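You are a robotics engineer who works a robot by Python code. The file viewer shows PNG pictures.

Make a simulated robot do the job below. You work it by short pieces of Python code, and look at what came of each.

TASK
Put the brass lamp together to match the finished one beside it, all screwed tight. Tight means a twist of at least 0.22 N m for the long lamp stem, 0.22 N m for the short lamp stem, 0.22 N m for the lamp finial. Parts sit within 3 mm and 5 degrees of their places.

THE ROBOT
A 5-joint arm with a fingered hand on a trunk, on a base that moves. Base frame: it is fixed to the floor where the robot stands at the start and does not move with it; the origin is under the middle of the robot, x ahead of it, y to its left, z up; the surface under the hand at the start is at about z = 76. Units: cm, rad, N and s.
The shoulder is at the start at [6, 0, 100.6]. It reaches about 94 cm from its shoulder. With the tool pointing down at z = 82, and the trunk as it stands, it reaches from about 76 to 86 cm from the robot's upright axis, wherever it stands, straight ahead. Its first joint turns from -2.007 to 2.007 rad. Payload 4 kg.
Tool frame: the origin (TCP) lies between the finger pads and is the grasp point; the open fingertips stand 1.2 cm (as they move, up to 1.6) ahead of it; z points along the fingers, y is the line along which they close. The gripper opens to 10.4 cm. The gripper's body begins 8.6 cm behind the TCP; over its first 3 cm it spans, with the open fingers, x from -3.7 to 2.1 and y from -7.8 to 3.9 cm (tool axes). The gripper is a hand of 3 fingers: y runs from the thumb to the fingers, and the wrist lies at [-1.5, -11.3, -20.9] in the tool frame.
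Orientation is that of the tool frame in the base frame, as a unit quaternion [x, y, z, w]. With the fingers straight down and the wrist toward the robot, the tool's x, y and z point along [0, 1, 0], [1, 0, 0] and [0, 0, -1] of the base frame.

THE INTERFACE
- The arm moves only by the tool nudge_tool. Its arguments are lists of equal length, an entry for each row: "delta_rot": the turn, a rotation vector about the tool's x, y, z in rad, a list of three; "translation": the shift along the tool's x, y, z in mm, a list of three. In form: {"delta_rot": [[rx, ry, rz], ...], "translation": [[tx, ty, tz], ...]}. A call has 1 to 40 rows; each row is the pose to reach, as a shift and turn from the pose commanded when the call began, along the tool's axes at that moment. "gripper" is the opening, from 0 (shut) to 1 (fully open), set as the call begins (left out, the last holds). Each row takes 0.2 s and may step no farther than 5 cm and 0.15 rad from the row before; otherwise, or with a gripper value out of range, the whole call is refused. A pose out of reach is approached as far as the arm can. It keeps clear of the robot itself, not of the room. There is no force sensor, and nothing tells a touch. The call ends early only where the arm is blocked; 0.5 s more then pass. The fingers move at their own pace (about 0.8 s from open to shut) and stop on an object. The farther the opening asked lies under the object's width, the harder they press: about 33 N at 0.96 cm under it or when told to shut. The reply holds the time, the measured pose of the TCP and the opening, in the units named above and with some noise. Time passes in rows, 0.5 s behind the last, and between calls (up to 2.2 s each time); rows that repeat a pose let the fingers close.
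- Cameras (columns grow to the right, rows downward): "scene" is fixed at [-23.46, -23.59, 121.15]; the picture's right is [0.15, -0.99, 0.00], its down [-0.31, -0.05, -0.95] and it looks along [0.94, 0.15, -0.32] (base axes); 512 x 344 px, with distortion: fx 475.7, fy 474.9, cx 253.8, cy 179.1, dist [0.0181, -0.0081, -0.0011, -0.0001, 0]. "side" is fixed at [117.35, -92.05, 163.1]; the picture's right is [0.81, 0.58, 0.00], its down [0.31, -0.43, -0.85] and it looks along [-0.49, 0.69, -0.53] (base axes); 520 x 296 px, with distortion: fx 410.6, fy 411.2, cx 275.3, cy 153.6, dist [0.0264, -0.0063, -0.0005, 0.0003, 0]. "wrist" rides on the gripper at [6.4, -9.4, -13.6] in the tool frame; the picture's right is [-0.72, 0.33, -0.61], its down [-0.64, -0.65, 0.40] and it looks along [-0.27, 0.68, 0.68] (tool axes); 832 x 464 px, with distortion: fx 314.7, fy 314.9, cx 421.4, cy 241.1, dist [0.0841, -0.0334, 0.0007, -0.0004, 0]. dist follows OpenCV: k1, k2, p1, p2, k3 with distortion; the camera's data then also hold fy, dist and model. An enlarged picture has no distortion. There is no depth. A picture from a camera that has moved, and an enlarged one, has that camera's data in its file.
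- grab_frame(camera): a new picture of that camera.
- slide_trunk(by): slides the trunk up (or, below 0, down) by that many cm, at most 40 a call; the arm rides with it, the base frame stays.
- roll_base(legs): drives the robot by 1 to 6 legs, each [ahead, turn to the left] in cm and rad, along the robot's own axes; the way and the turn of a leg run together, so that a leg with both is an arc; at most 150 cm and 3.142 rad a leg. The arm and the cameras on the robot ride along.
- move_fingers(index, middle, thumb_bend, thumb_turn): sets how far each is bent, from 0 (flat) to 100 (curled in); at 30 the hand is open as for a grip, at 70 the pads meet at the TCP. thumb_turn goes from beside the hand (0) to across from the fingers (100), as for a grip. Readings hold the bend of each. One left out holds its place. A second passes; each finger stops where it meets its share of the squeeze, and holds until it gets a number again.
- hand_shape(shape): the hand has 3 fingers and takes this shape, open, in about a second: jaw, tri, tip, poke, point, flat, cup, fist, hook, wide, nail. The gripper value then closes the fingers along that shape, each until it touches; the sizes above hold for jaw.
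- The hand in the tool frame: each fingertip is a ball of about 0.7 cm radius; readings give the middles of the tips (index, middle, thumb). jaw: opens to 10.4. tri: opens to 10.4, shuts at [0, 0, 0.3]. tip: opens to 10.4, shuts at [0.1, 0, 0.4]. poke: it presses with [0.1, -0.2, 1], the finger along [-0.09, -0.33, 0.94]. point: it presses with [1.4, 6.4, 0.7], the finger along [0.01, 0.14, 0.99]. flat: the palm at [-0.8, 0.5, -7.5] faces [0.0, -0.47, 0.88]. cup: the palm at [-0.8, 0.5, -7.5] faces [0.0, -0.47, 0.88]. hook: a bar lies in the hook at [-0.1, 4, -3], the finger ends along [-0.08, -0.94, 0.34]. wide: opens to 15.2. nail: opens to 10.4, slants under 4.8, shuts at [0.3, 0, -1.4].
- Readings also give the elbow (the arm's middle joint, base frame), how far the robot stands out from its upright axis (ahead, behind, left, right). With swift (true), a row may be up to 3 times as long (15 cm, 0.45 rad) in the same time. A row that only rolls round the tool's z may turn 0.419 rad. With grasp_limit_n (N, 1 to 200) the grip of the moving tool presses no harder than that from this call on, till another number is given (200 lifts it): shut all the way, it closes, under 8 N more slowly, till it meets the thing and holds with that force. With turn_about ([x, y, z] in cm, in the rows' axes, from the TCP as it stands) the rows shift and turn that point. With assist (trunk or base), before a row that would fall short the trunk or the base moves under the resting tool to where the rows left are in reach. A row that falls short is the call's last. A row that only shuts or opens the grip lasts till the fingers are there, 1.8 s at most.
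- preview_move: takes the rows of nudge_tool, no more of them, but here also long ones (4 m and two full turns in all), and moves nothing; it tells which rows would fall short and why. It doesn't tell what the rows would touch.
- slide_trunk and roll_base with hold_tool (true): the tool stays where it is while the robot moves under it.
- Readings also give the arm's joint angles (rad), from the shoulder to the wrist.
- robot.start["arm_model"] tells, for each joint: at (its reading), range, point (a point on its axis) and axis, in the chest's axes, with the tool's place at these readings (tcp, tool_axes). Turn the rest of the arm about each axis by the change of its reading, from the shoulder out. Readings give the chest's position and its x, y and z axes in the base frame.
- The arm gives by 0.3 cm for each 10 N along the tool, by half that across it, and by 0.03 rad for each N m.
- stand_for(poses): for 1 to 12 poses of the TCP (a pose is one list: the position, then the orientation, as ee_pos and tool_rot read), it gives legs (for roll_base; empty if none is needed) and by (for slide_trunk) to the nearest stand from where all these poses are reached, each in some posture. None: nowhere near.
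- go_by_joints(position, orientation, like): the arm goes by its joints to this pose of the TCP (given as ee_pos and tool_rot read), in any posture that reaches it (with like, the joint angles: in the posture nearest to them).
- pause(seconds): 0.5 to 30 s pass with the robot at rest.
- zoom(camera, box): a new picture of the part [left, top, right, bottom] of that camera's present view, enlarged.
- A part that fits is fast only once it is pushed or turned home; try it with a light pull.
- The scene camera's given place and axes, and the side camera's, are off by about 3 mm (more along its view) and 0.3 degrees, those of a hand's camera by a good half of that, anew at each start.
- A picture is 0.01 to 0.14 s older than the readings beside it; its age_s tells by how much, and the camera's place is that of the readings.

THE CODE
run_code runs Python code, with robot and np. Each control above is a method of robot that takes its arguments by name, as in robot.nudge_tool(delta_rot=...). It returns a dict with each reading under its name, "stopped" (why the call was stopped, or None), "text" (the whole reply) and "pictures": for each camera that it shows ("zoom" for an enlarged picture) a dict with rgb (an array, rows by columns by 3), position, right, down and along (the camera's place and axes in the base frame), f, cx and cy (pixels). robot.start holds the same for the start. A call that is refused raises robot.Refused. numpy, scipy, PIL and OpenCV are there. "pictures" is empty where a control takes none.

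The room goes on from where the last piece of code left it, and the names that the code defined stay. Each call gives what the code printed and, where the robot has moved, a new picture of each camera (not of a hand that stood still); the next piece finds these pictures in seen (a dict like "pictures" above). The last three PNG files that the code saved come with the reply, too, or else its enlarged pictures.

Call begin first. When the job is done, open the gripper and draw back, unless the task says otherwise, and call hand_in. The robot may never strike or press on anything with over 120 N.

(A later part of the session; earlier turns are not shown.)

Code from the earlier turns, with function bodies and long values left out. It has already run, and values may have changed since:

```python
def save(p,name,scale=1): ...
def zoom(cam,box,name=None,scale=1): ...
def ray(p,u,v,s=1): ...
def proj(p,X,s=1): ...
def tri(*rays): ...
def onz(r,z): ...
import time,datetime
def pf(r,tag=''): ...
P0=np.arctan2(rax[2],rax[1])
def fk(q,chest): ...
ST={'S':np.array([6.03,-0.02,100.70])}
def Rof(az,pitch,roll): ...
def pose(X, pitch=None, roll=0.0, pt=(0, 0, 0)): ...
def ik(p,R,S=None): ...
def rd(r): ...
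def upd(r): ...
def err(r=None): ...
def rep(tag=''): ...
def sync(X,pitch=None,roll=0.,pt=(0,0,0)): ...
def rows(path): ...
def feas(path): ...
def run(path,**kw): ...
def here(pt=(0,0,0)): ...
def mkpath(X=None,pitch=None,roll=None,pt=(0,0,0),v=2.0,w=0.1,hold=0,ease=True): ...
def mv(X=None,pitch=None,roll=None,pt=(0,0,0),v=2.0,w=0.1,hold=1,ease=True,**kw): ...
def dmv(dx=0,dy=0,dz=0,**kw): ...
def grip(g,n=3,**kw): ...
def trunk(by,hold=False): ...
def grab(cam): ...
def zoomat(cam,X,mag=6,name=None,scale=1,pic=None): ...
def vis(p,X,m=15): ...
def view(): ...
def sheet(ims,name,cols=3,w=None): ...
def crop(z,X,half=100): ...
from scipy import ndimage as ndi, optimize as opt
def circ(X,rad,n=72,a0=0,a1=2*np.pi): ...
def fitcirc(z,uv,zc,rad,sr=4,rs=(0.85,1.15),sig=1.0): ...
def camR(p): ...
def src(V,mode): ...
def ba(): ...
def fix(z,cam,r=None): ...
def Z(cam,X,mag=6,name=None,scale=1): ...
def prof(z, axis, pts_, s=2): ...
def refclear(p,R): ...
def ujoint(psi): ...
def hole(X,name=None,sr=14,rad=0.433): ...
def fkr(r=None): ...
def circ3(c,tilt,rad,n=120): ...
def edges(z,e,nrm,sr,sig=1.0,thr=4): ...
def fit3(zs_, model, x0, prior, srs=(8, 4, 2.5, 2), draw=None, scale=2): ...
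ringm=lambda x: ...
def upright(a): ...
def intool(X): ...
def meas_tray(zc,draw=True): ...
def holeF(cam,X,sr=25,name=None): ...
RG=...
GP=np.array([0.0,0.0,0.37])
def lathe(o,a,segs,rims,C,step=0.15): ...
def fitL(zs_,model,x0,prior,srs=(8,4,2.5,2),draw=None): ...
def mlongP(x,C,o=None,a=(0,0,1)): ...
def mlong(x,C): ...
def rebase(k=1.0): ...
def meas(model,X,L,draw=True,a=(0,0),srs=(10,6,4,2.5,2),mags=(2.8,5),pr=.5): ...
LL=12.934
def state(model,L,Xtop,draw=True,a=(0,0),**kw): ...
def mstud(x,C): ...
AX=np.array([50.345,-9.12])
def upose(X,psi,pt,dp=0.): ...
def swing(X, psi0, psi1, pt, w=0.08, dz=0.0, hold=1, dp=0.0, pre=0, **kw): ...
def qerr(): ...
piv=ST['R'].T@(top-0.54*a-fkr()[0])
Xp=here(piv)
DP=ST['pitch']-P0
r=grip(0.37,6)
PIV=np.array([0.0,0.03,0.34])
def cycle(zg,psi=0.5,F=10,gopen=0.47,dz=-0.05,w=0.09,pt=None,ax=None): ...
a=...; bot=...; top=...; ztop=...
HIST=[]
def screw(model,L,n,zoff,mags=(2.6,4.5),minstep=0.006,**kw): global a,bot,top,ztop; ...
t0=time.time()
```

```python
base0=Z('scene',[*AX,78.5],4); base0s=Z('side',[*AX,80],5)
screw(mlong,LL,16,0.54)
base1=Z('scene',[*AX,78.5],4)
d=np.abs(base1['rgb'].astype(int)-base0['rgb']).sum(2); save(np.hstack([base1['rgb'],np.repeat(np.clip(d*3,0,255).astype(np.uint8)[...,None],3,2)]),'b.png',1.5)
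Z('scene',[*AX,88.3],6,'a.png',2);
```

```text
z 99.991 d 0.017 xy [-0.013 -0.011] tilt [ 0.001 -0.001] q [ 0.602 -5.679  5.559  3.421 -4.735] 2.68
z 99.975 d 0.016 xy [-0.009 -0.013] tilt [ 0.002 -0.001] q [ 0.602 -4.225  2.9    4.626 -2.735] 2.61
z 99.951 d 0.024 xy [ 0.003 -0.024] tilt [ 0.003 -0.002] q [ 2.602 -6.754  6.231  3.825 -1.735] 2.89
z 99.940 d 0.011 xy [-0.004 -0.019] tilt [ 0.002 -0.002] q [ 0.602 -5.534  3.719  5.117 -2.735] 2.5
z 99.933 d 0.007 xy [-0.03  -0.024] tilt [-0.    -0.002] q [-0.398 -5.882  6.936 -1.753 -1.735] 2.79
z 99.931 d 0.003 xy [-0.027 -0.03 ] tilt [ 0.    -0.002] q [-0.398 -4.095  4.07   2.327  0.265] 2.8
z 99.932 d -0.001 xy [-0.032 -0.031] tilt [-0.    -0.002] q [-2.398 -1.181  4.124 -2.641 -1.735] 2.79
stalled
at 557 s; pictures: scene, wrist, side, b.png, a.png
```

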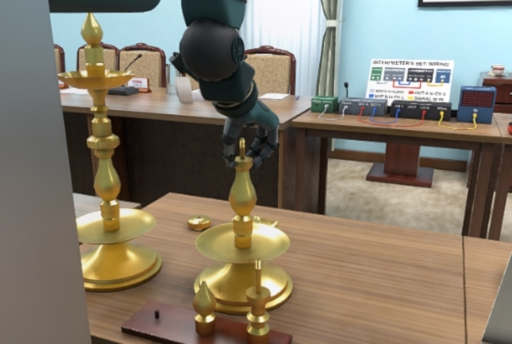

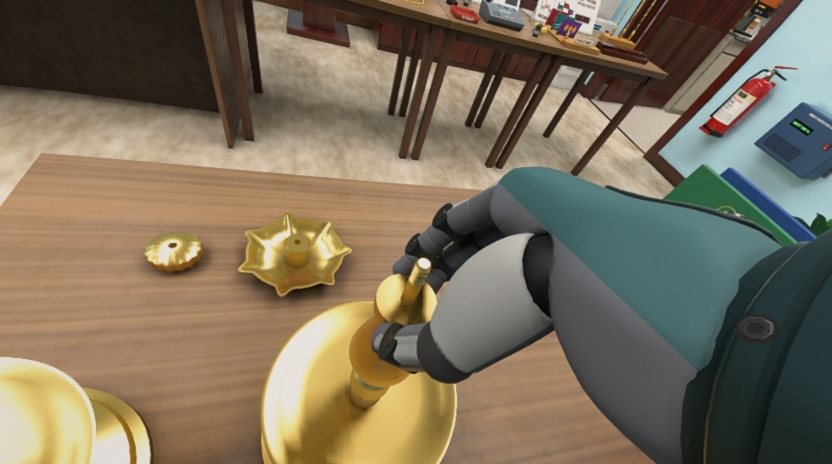

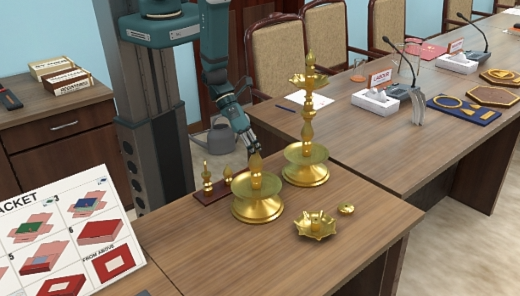

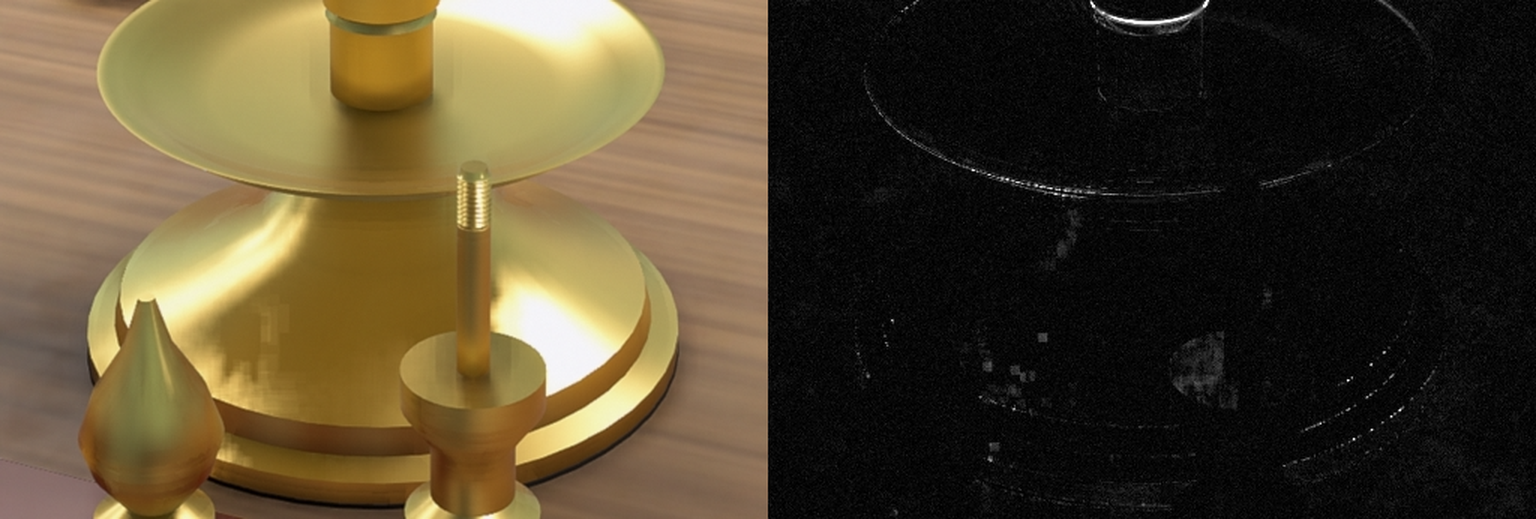

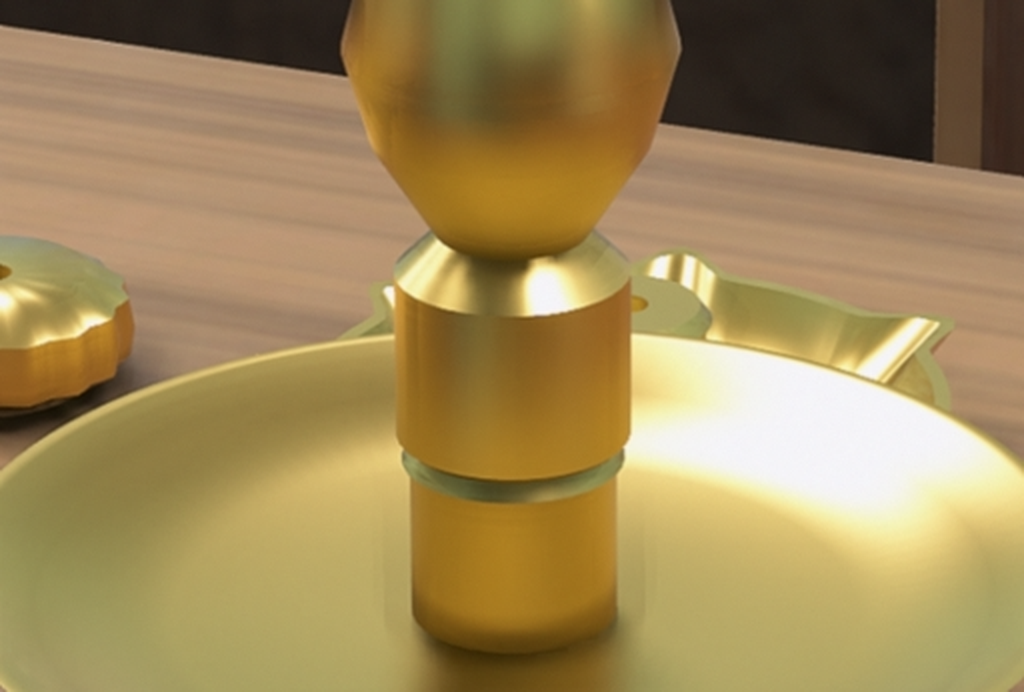

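```python
grip(0.47,3)
def facets(z,C,rad,Ns=range(12,97),show=False):
    x,m,n=fit3([z],ringm,[*C,0,0,rad],[.3,.3,.01,1e-4,1e-4,.1],srs=(14,7,3,2))
    n=720; Cc=circ3(x[:3],[0,0],x[5],n); e=proj(z,Cc); t=np.roll(e,-1,0)-np.roll(e,1,0); t/=np.linalg.norm(t,axis=1)[:,None]; nr=np.stack([t[:,1],-t[:,0]],1)
    q,ok=edges(z,e,nr,2.5,thr=4)
    Y=np.array([onz(ray(z,*k),x[2]) for k in q[ok]])-x[:3]; th=np.arctan2(Y[:,1],Y[:,0]); dr=np.hypot(Y[:,0],Y[:,1])-x[5]
    dr=dr-ndi.gaussian_filter1d(dr,14,mode='wrap'); dr=np.clip(dr,-3*np.median(np.abs(dr)),3*np.median(np.abs(dr)))
    F={N:(dr*np.exp(-1j*N*th)).mean() for N in Ns}
    best=sorted(F,key=lambda N:-abs(F[N]))[:4]
    return [(N,round(abs(F[N])*1e4,1),round(np.degrees(-np.angle(F[N])/N),2)) for N in best],int(ok.sum())
zw=Z('wrist',[*AX,ztop],6,'a.png'); print(facets(zw,[*AX,ztop],1.68))
zw2=Z('wrist',[AX[0]+3,AX[1]+7,85.1],3,'b.png'); print(facets(zw2,[*AX,85.1],8.2,range(24,130)))
zb_=Z('scene',[*AX,77],4); print(facets(zb_,[*AX,76.75],8.85,range(24,130)))
```

```text
([(36, np.float64(12.8), np.float64(-3.38)), (72, np.float64(3.3), np.float64(1.5)), (34, np.float64(1.7), np.float64(3.68)), (22, np.float64(1.6), np.float64(6.49))], 673)
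([(111, np.float64(10.2), np.float64(1.34)), (110, np.float64(9.0), np.float64(0.99)), (25, np.float64(7.4), np.float64(-5.03)), (112, np.float64(7.3), np.float64(1.56))], 250)
([(48, np.float64(19.7), np.float64(2.45)), (26, np.float64(19.3), np.float64(-2.61)), (35, np.float64(16.1), np.float64(-3.64)), (32, np.float64(14.0), np.float64(0.05))], 440)
at 558 s; pictures: scene, wrist, side, a.png, b.png
```

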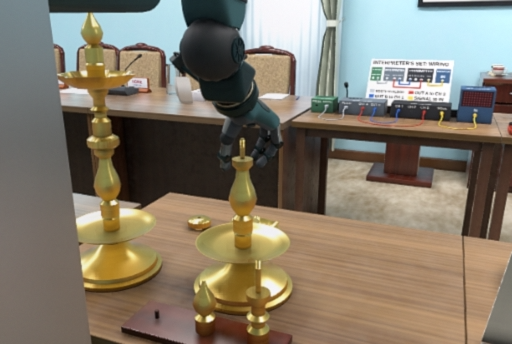

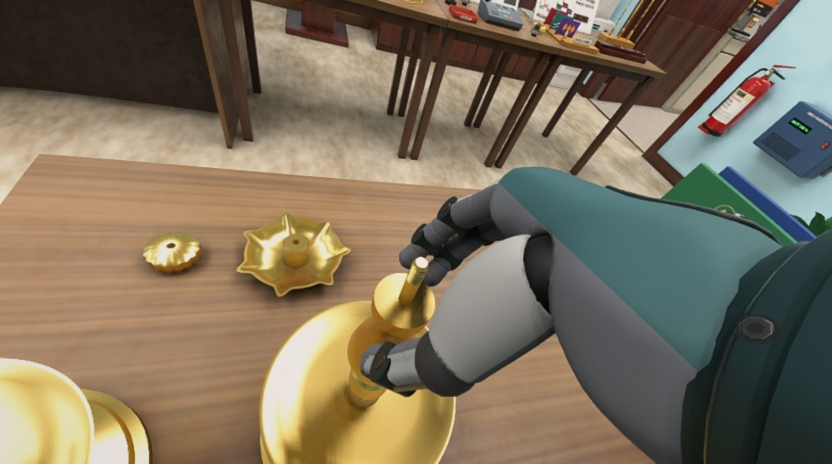

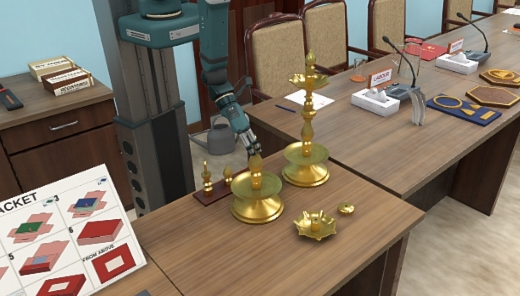

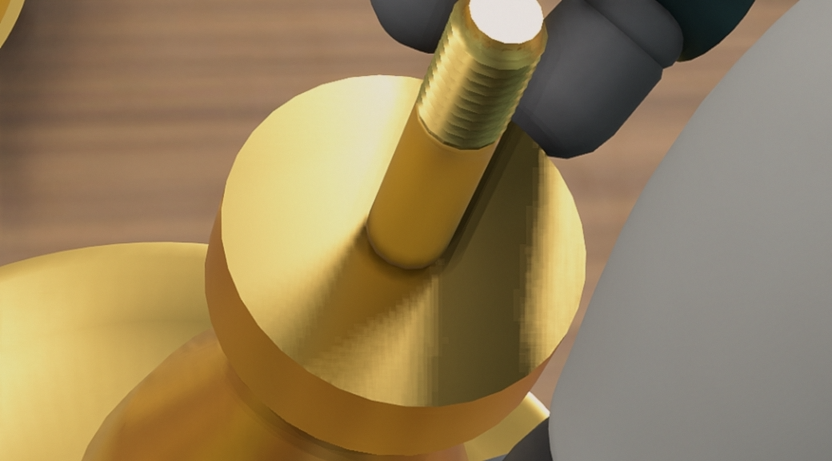

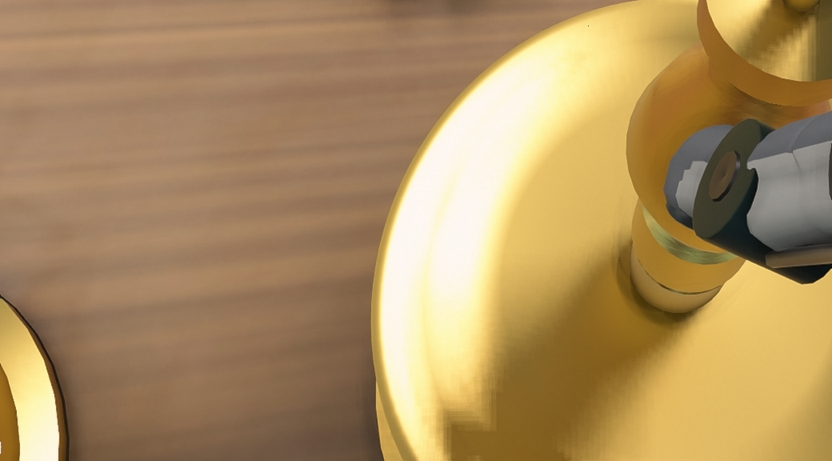

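```python
def phase(z,C,rad,N,sm=14):
    b,n=facets(z,C,rad,[N]); return b[0][2],b[0][1]
def bdiff(z0):
    z=Z('scene',[*AX,78.5],4); d=ndi.gaussian_filter(z['rgb'].astype(float).sum(2)-z0['rgb'].astype(float).sum(2),1.0)
    e=proj(z,circ3([*AX,76.75],[0,0],8.85,400)); m=(e[:,1]>np.median(e[:,1]))&(e[:,1]<340)
    return z,round(float(np.abs(ndi.map_coordinates(d,[e[m,1],e[m,0]],order=1)).mean()),2)
def tighten(zg,zc,rad,F,psis,N=36,dz=0.0,gopen=0.47,pt=None):
    pt=PIV if pt is None else pt
    swing([*AX,zg],ST['psi'],psis[0],pt,w=0.13,hold=2,pre=2,gripper=gopen)
    z0=Z('scene',[*AX,78.5],4); print('open',phase(Z('wrist',[*AX,zc],6),[*AX,zc],rad,N),qerr()*1000)
    grip(0.0,6,grasp_limit_n=F); print('shut',phase(Z('wrist',[*AX,zc],6),[*AX,zc],rad,N),qerr()*1000,ST['r']['opening'])
    for i,p_ in enumerate(psis[1:]):
        swing([*AX,zg+(dz if i else 0)],ST['psi'],p_,pt,w=0.04,hold=0,dz=0 if i else dz)
        z0,bd=bdiff(z0)
        print('psi %.2f'%p_,'stem',phase(Z('wrist',[*AX,zc],6),[*AX,zc],rad,N),'base diff',bd,phase(z0,[*AX,76.75],8.85,48),'q',qerr()*1000)
    grip(gopen,3); print('open',phase(Z('wrist',[*AX,zc],6),[*AX,zc],rad,N),qerr()*1000)
tighten(ztop-0.54,ztop,1.68,20,np.arange(0.2,-0.45,-0.08),dz=-0.05)
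top,bot,a=state(mlong,LL,[*AX,ztop],False,mags=(2.6,4.5),srs=(5,3,2))
```

```text
open (np.float64(-3.39), np.float64(12.5)) [ 1.707 -1.937  4.696 -0.916 -1.473]
shut (np.float64(-3.36), np.float64(11.5)) [ 1.707  0.063  2.696 -0.916  0.527] 2.46
psi 0.12 stem (np.float64(-3.41), np.float64(10.9)) base diff 1.97 (np.float64(2.45), np.float64(20.0)) q [-0.074 -1.82   3.757 -1.041 -8.409]
psi 0.04 stem (np.float64(-3.51), np.float64(10.5)) base diff 1.71 (np.float64(2.55), np.float64(18.6)) q [-1.6   -2.245  2.106  1.17  -7.776]
psi -0.04 stem (np.float64(-4.03), np.float64(12.8)) base diff 1.63 (np.float64(2.64), np.float64(21.2)) q [-2.819 -1.681  1.725  1.986 -4.96 ]
psi -0.12 stem (np.float64(2.94), np.float64(10.6)) base diff 1.18 (np.float64(2.69), np.float64(21.6)) q [-1.68  -2.242 -0.23   4.368 -9.328]
psi -0.20 stem (np.float64(-1.64), np.float64(9.5)) base diff 1.55 (np.float64(2.64), np.float64(20.6)) q [ -2.129  -2.262   3.453  -1.348 -12.263]
psi -0.28 stem (np.float64(-4.44), np.float64(11.9)) base diff 1.17 (np.float64(2.44), np.float64(20.5)) q [ -2.109  -3.333   3.071   2.588 -13.201]
psi -0.36 stem (np.float64(-2.86), np.float64(26.5)) base diff 1.13 (np.float64(2.55), np.float64(23.4)) q [ -3.564  -2.379   2.054  -1.567 -13.676]
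psi -0.44 stem (np.float64(-0.68), np.float64(10.2)) base diff 1.19 (np.float64(2.57), np.float64(23.9)) q [ -3.428  -3.125   2.27    0.228 -14.391]
open (np.float64(-0.08), np.float64(11.7)) [ 1.572 -2.803  6.075 -3.897 -3.391]
top [50.334 -9.141 99.943] tilt [ 0.002 -0.002] bot [50.308 -9.116 87.009] off [-0.037  0.004] fit 0.25
at 575 s; pictures: scene, wrist, side, 687_zoom.png, 689_zoom.png, 691_zoom.png
```

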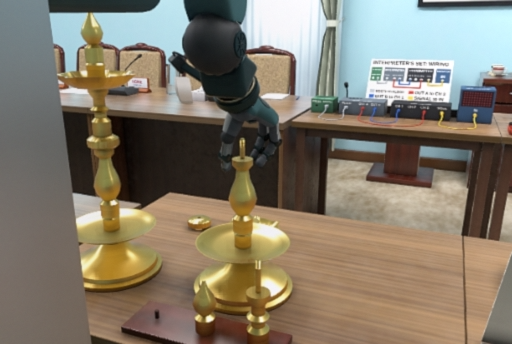

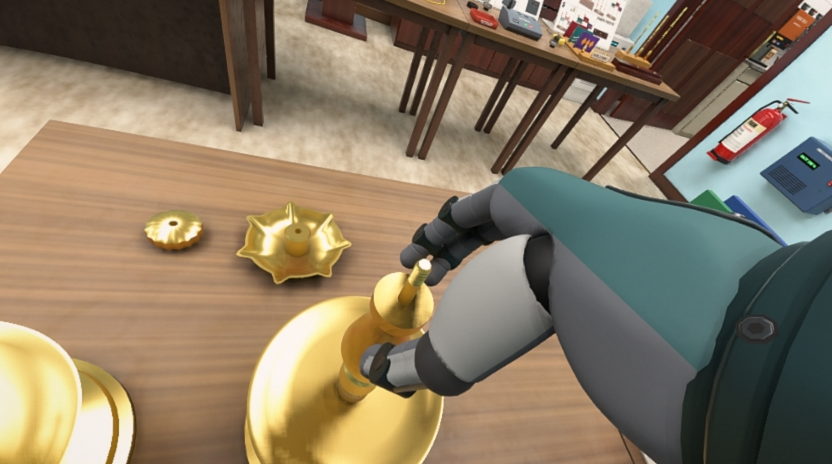

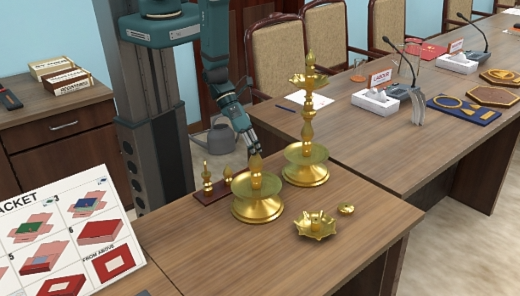

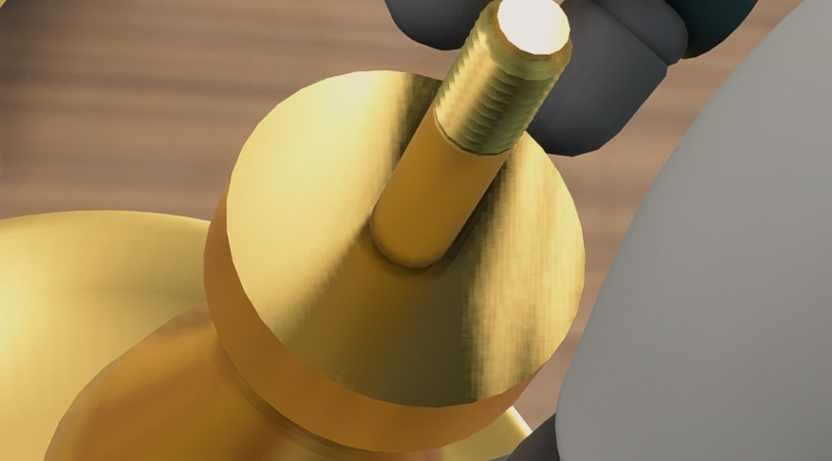

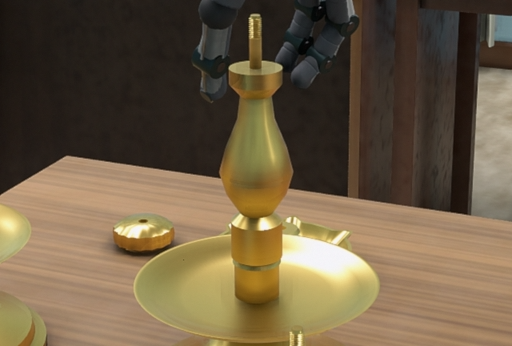

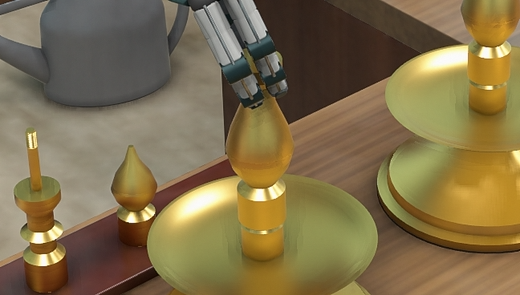

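```python
tighten(ztop-0.54,ztop,1.68,21,np.arange(0.25,-0.45,-0.1),dz=-0.05)
top,bot,a=state(mlong,LL,[*AX,ztop],False,mags=(2.6,4.5),srs=(5,3,2))
Z('scene',[*AX,88.3],6,'a.png',1);
```

```text
open (np.float64(0.28), np.float64(13.4)) [ 2.304 -2.204  5.236 -2.202 -2.911]
shut (np.float64(0.27), np.float64(9.0)) [ 2.304 -2.204  3.236 -4.202  1.089] 2.47
psi 0.15 stem (np.float64(0.2), np.float64(11.7)) base diff 1.92 (np.float64(2.59), np.float64(20.8)) q [ 0.191 -4.192  4.899 -1.695 -3.646]
psi 0.05 stem (np.float64(-0.59), np.float64(11.4)) base diff 1.86 (np.float64(2.5), np.float64(22.8)) q [-0.55  -2.082  4.214 -3.762 -9.248]
psi -0.05 stem (np.float64(-0.48), np.float64(9.8)) base diff 1.52 (np.float64(2.56), np.float64(23.1)) q [-3.822 -3.13   1.243  3.258 -6.489]
psi -0.15 stem (np.float64(2.36), np.float64(11.2)) base diff 1.47 (np.float64(2.52), np.float64(24.1)) q [ -2.524  -0.3    -1.424  -2.264 -10.09 ]
psi -0.25 stem (np.float64(-3.63), np.float64(37.3)) base diff 78.22 (np.float64(3.2), np.float64(16.1)) q [ 2.45  -1.466  4.99  -8.694  1.174]
psi -0.35 stem (np.float64(2.14), np.float64(11.9)) base diff 12.81 (np.float64(-2.71), np.float64(25.2)) q [ 1.212 -7.363  7.5   -2.132 -3.636]
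open (np.float64(3.29), np.float64(27.8)) [ 1.212  1.83   5.619 -7.444 -3.636]
top [50.409 -9.341 99.695] tilt [0.022 0.004] bot [50.13  -9.388 86.764] off [-0.215 -0.268] fit 0.45
at 590 s; pictures: scene, wrist, side, a.png
```

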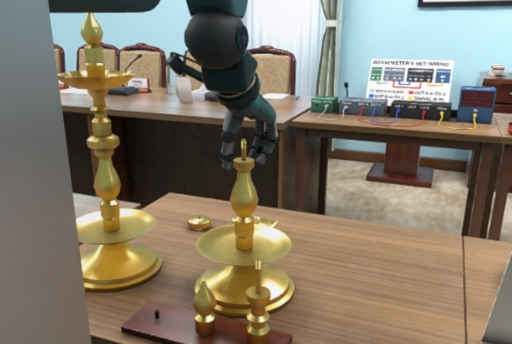

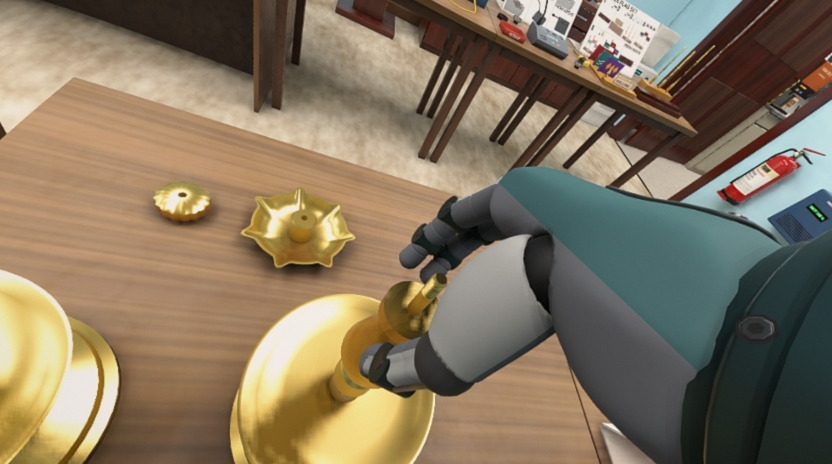

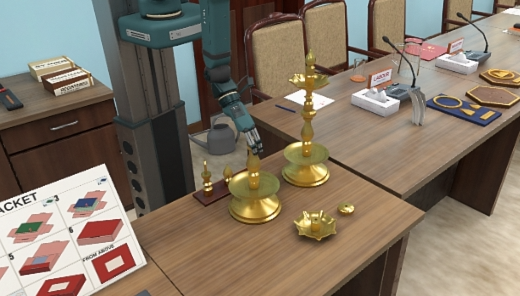

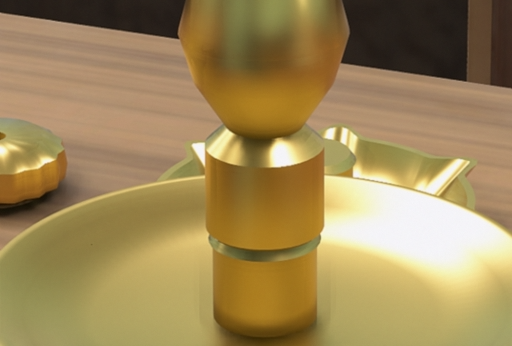

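```python
grip(0.7,3); dmv(dz=7,v=1); rep()
zs=Z('scene',[*AX,81],3.2); zd=Z('side',[*AX,81],4.5)
xt=fit3([zs,zd],ringm,[AX[0]-0.5,AX[1]-0.5,85.1,0,0,8.2],[.8,.8,.3,.05,.05,.02],srs=(16,8,4,2.5,2),draw=['a.png',None]); print('tray',xt)
AX=xt[0][:2].copy()
top,bot,a=state(mlong,LL,[*AX,99.93],True,mags=(2.6,4.5))
```

```text
t 594.0 pos [50.1, -9.12, 106.89] dp [-0.166  0.059  0.221] dr [-0.002 -0.     0.001] open 7.28 q [0.269, 0.785, 2.318, -0.656, 0.442] stop None
tray (array([49.622, -9.43 , 85.087,  0.003, -0.006,  8.198]), np.float64(0.25192431089649564), 215)
top [49.7   -9.502 99.944] tilt [ 0.002 -0.002] bot [49.672 -9.473 87.01 ] off [ 0.05  -0.043] fit 0.25
at 594 s; pictures: scene, wrist, side, a.png, b.png, c.png
```

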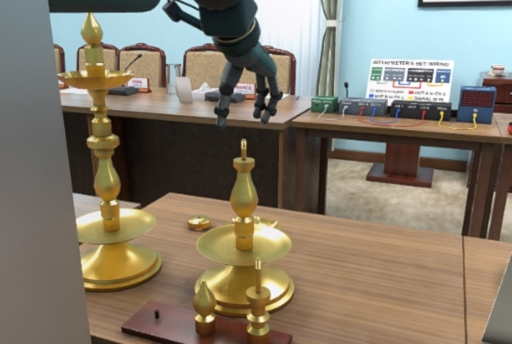

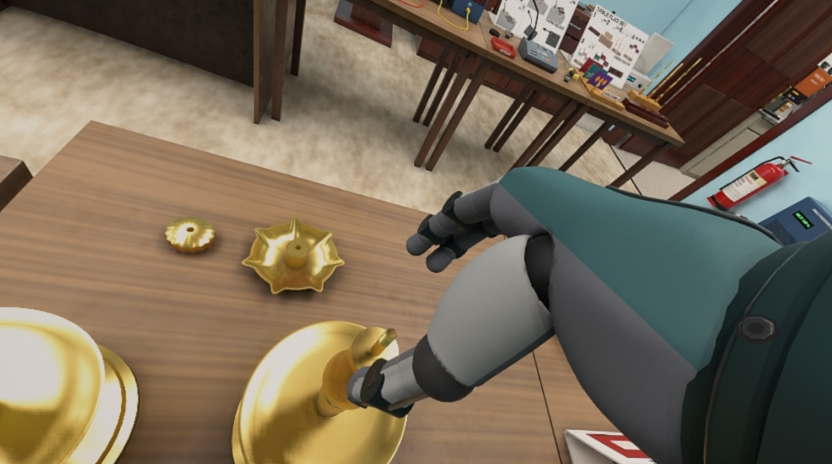

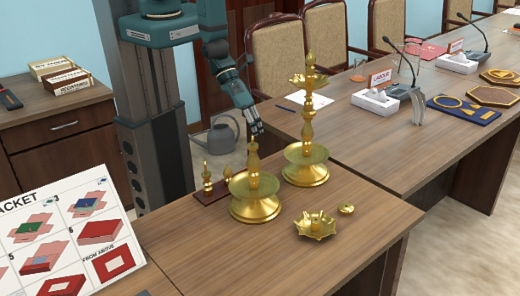

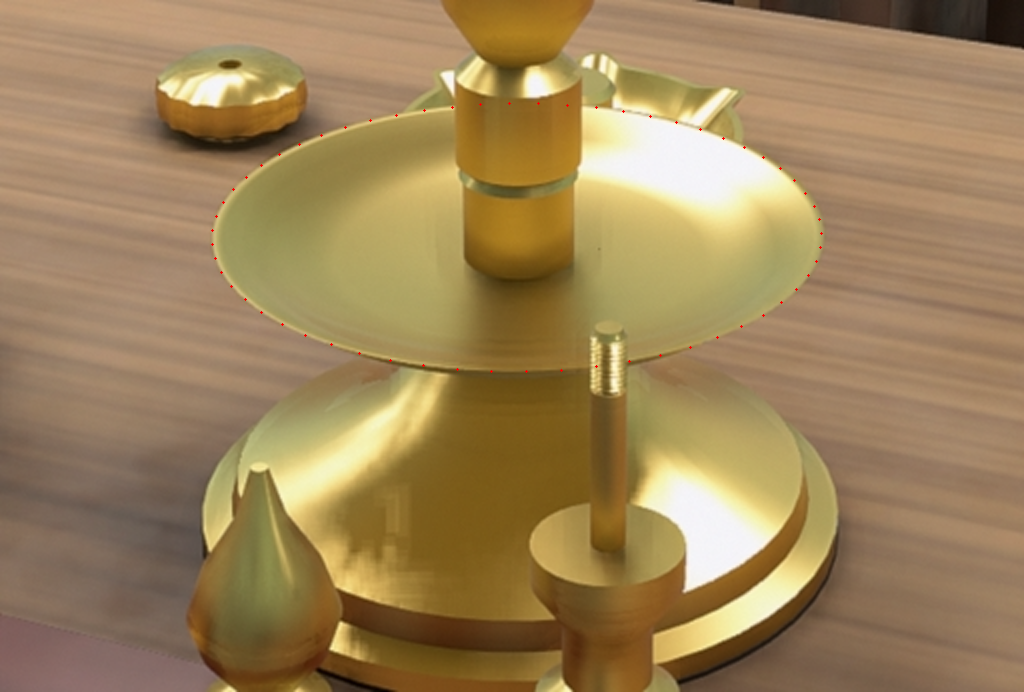

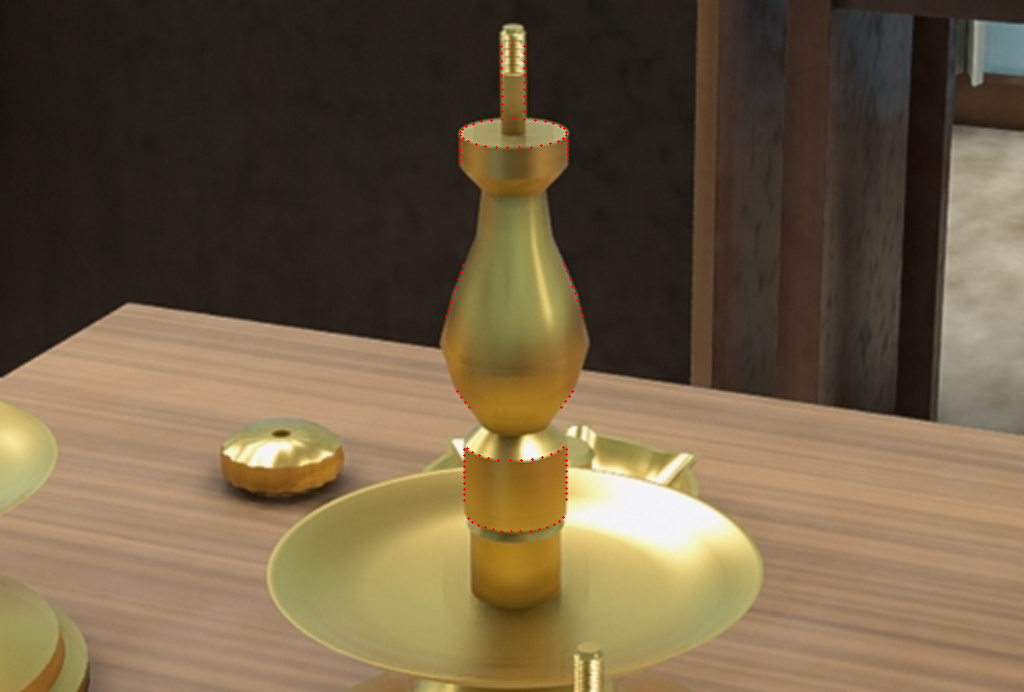

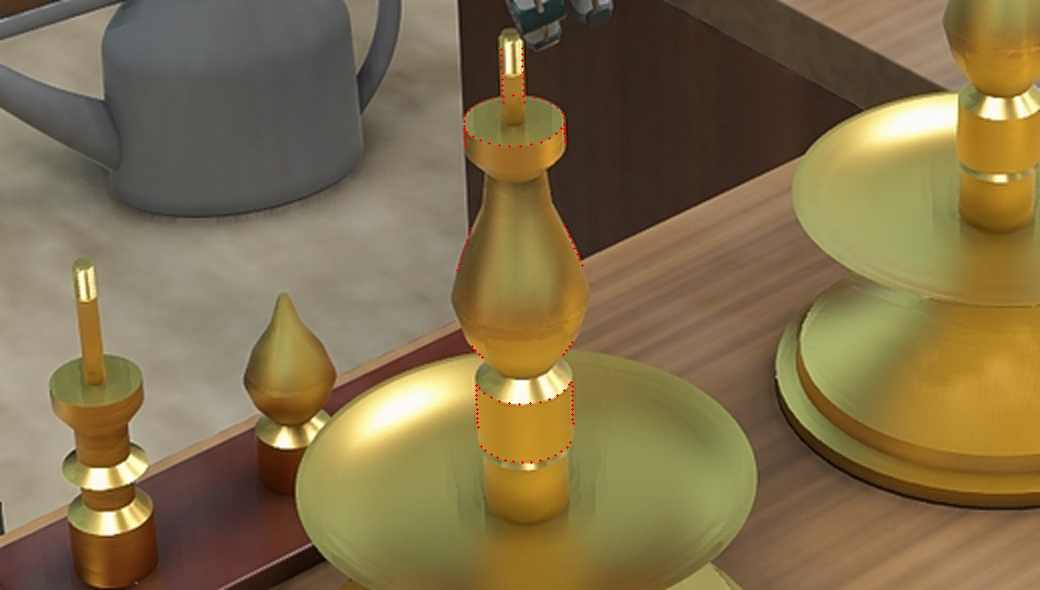

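```python
AX=np.array([49.70,-9.50]); ZL=99.94
mv([56,-9,109],P0,0,v=1.5); mv([64,-7,104],v=1.5); trunk(-40,hold=True); rep(); print(rebase())
mv([74,1,88],v=1.5,gripper=0.75); mv([RG[0],RG[1],82],pt=GP,v=1); rep(); print(refclear(ST['p'],ST['R']),rebase(0.5))
h=hole(RG,'a.png',sr=30); print(h[:3]); RG=h[0]
zr=Z('scene',RG-[0,0,1],6,'b.png',2)
for zz in (76,76.5,77,77.5,78): print(zz,proj(zr,RG*[1,1,0]+[-2.78*.93,-2.78*.37,zz],2))
```

```text
t 604.9 pos [64.08, -7.05, 104.19] dp [ 0.08 -0.05  0.19] dr [ 0.003 -0.    -0.005] open 7.29 q [0.147, 0.255, 1.639, 0.602, 0.003] stop None
[-0.079 -0.051  0.198]
 t 612.1 pos [75.26, 6.0, 82.33] dp [-0.     0.098 -0.04 ] dr [ 0.001  0.004 -0.001] open 7.79 q [-0.063, 0.824, 1.381, 0.295, 0.002] stop None
arm plane 13.4 wrist 16.7 (z 103) cam 11.8 (z 97) [-0.019 -0.026 -0.086]
(array([75.208,  5.876, 78.122]), np.float64(0.43953591197375647), np.float64(5.067796347365933))
76 [[529.799 456.428]]
76.5 [[528.827 432.375]]
77 [[527.853 408.253]]
77.5 [[526.876 384.061]]
78 [[525.897 359.8  ]]
at 612 s; pictures: scene, wrist, side, a.png, b.png
```

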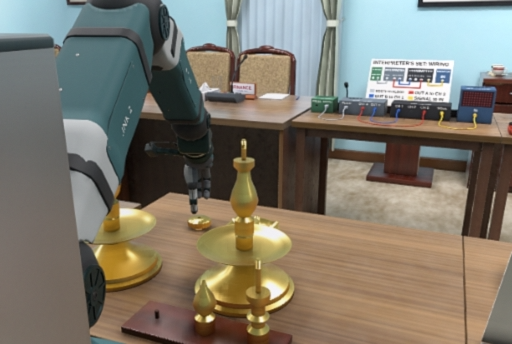

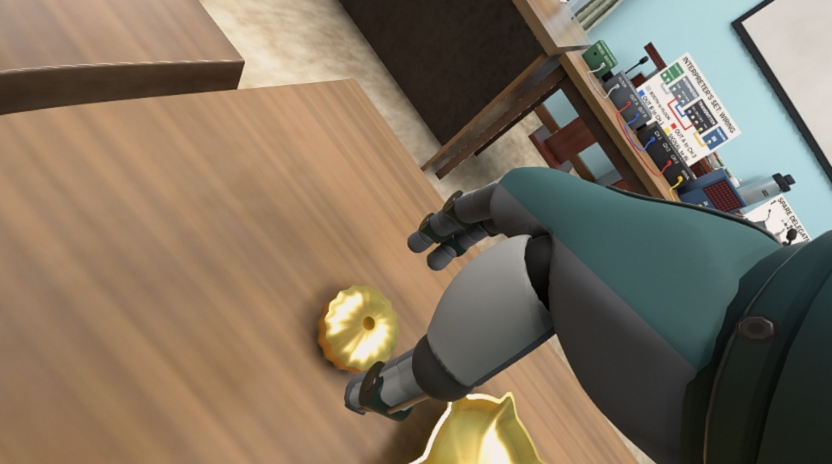

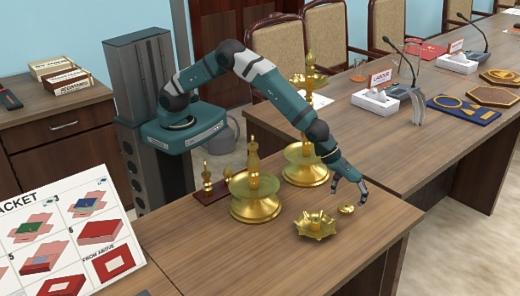

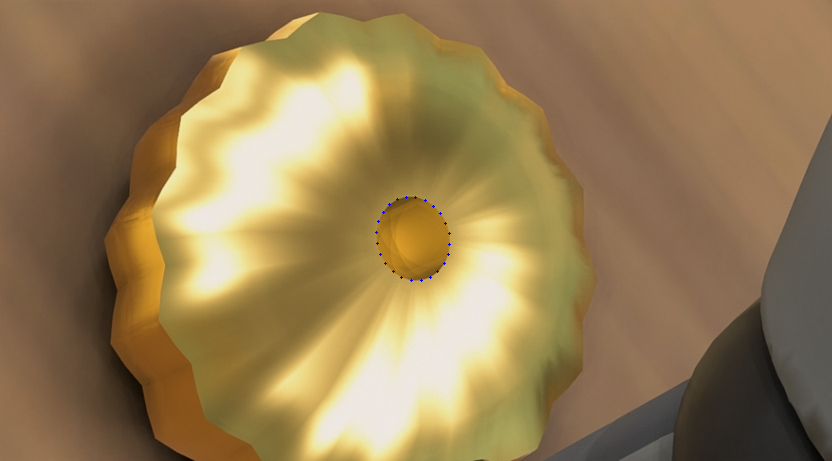

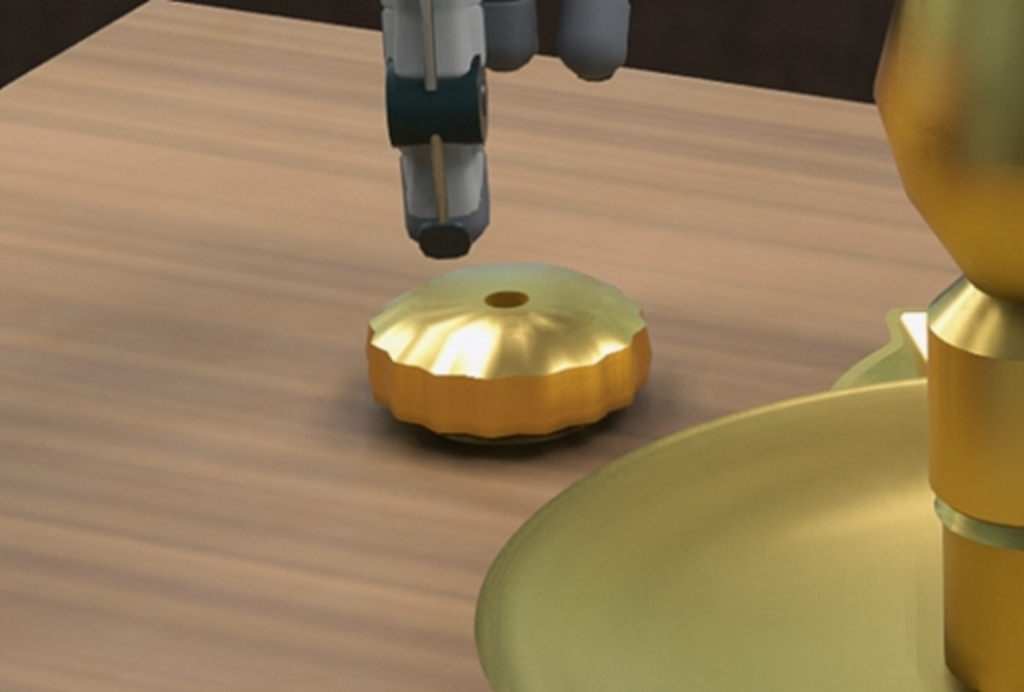

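```python
RG=np.array([75.23,5.88,78.12])
mv([RG[0],RG[1],77.3],pt=GP,v=0.6,hold=2); print(rebase(0.7))
mv([RG[0],RG[1],77.08],pt=GP,v=0.2,hold=2); print(fkr()[0]-ST['p'])
grip(0.62,3); r=grip(0.0,7,grasp_limit_n=14); pf(r)
print(hole(RG,sr=25)[:3])
dmv(dz=2,v=0.4); rep(); pf(ST['r']); print(hole(RG+[0,0,2],'a.png',sr=25)[:3])
Z('scene',RG+[0,0,1],6,'b.png',2); Z('side',RG+[0,0,1],6,'c.png',2);
```

```text
[-0.124 -0.019  0.02 ]
[-0.001 -0.004 -0.06 ]
 [53.0, 54.0, 54.0, 100.0] [[0.95, 2.91, 0.42], [-0.84, 2.82, 0.42], [0.03, -3.15, 0.29]] d [ 2.087  2.032 -1.664] h [ 2.071  1.999 -2.69 ] 4.44
(array([75.176,  5.99 , 78.12 ]), np.float64(0.439263570862867), np.float64(6.230798009877241))
 t 621.9 pos [75.29, 5.83, 79.37] dp [ 0.06 -0.05 -0.08] dr [-0.     0.003 -0.001] open 4.43 q [-0.063, 0.873, 1.384, 0.241, 0.0] stop None
 [53.0, 54.0, 54.0, 100.0] [[0.95, 2.91, 0.42], [-0.84, 2.82, 0.42], [0.03, -3.15, 0.29]] d [ 2.087  2.032 -1.664] h [ 2.071  1.999 -2.69 ] 4.43
(array([75.12 ,  6.017, 80.12 ]), np.float64(0.43794875512849785), np.float64(5.969198092903137))
at 622 s; pictures: scene, wrist, side, a.png, b.png, c.png
```

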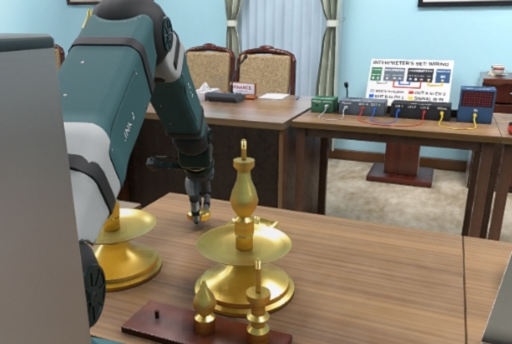

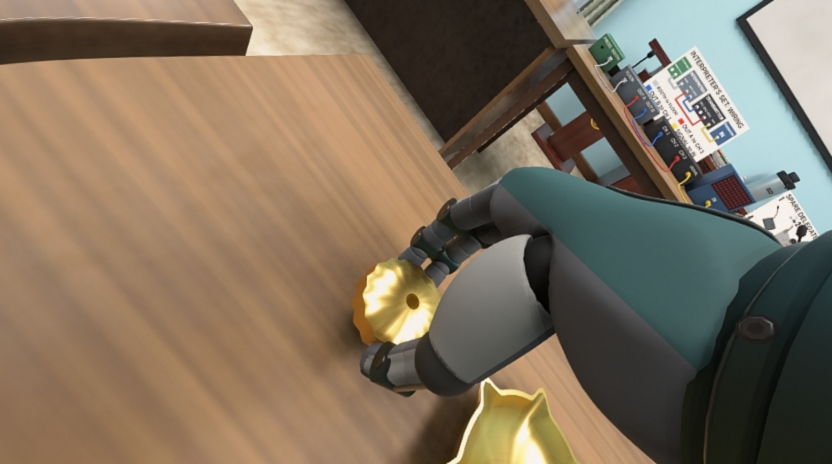

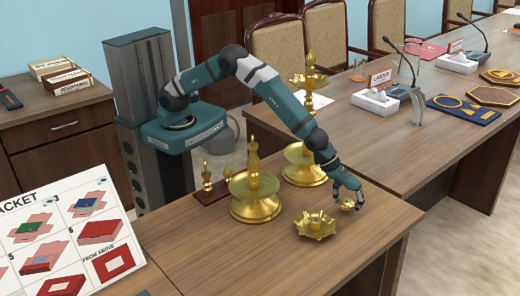

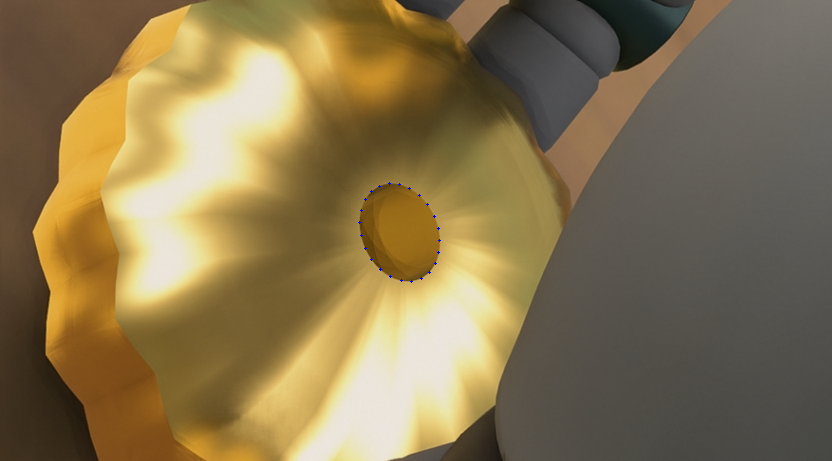

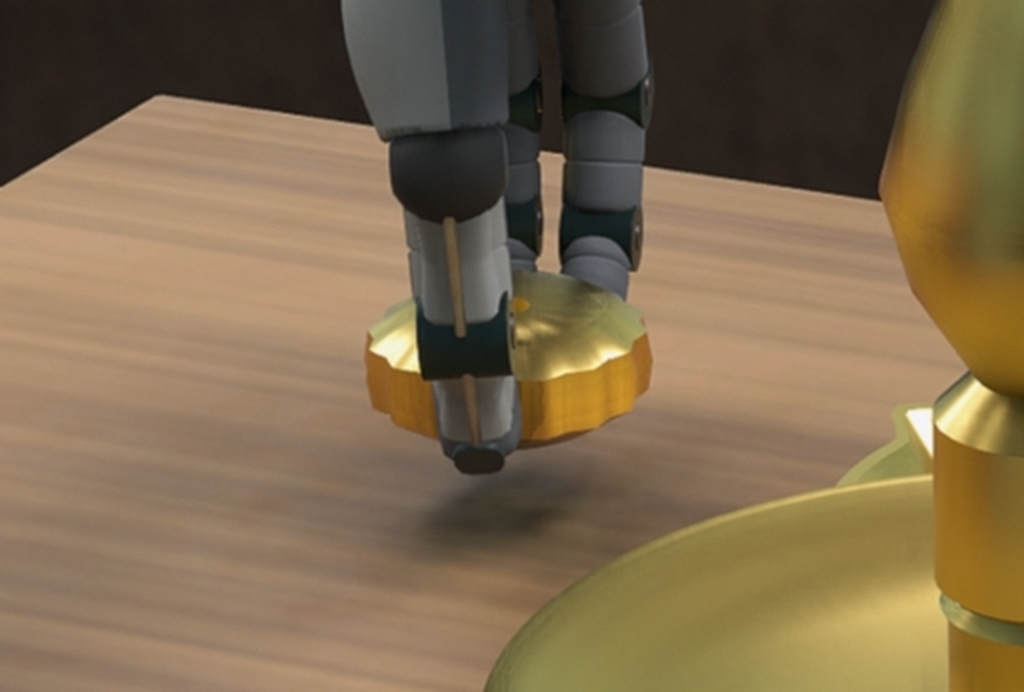

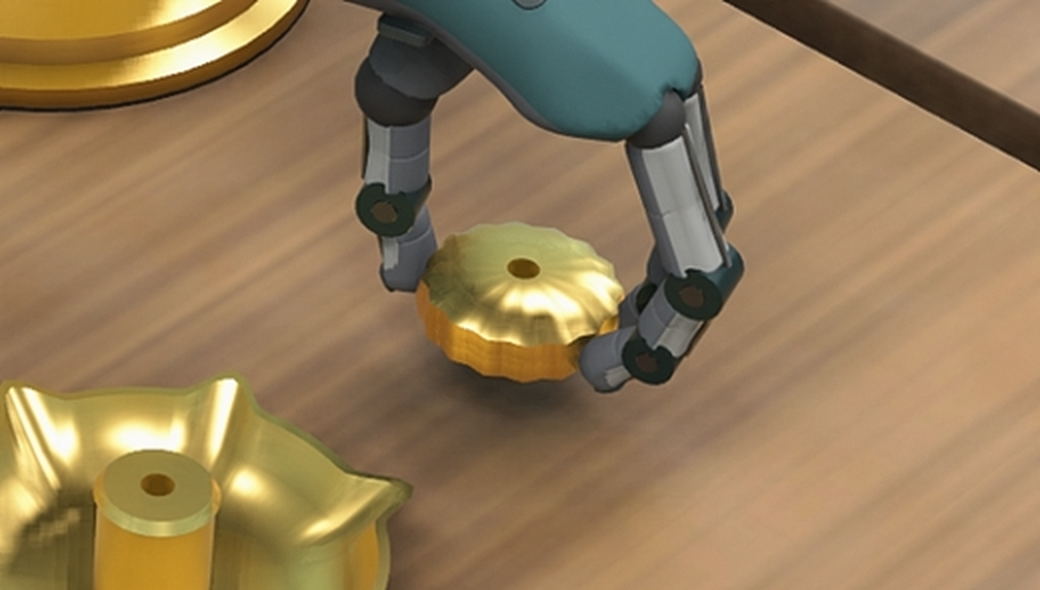

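```python
mv([73,1,88],pt=GP,v=1.5,hold=0); mv([68,-3,101],pt=GP,v=1.8,hold=0); mv([59,-7,107],pt=GP,v=1.5,hold=0); mv([*AX,105.6],pt=GP,v=1.2,hold=3); rep(); pf(ST['r'])
def mring(x,C):
    return lathe(x[:3],[x[3],x[4],1],[],[(0.433,0,np.pi,24),(2.68,-0.47,2.0,60),(2.68,-1.72,1.4,44)],C)
def meas_ring(zt,draw=True):
    h=hole(np.array([*AX,zt]),sr=25); zd=Z('side',[*AX,zt-1.5],6); zs=Z('scene',[*AX,zt-1.5],6)
    u,rr,s=fitcirc(zd,proj(zd,h[0])[0],zt,0.433,sr=5,rs=(0.95,1.05)); X,rs=tri(ray(h[3],*h[4]),ray(zd,*u))
    zw=Z('wrist',X-[0,0,1],4)
    x,m,n=fitL([zs,zd,zw],mring,[*X,0,0],[.1,.1,.1,.05,.05],srs=(12,8,6),draw=['a.png','b.png','c.png'] if draw else None)
    a=np.array([x[3],x[4],1]); bot=X-2.15*a; print('hole',X,rs,round(s,1),'fit',x,'bot',bot,'off',bot[:2]-AX); return X,bot,a
X,bot,a=meas_ring(106.65)
def mstud2(x,C): return lathe(x[:3],[0,0,1],[(0.375,0.3,0.375,2.9,14),(1.68,-0.95,1.68,-0.15,6)],[(1.68,0,np.pi,30)],C)
print(fitL([Z('scene',[*AX,101],6),Z('side',[*AX,101],6)],mstud2,[*AX,ZL],[.2,.2,.2],srs=(4,2.5,2)))
```

```text
t 633.6 pos [49.8, -9.47, 105.98] dp [0.1  0.03 0.01] dr [0.    0.    0.001] open 4.42 q [0.246, -0.147, 2.054, 0.59, -0.002] stop None
 [53.0, 54.0, 54.0, 100.0] [[0.95, 2.91, 0.42], [-0.84, 2.82, 0.42], [0.06, -3.32, 0.29]] d [ 2.087  2.032 -1.766] h [ 2.071  1.999 -2.826] 4.42
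hole [ 49.694  -9.293 106.607] [0.039, 0.039] 5.5 fit [ 49.733  -9.306 106.603   0.026   0.006] bot [ 49.638  -9.306 104.457] off [-0.062  0.194]
(array([49.7  , -9.521, 99.941]), np.float64(0.45025493421287344), 139)
at 634 s; pictures: scene, wrist, side, a.png, b.png, c.png
```

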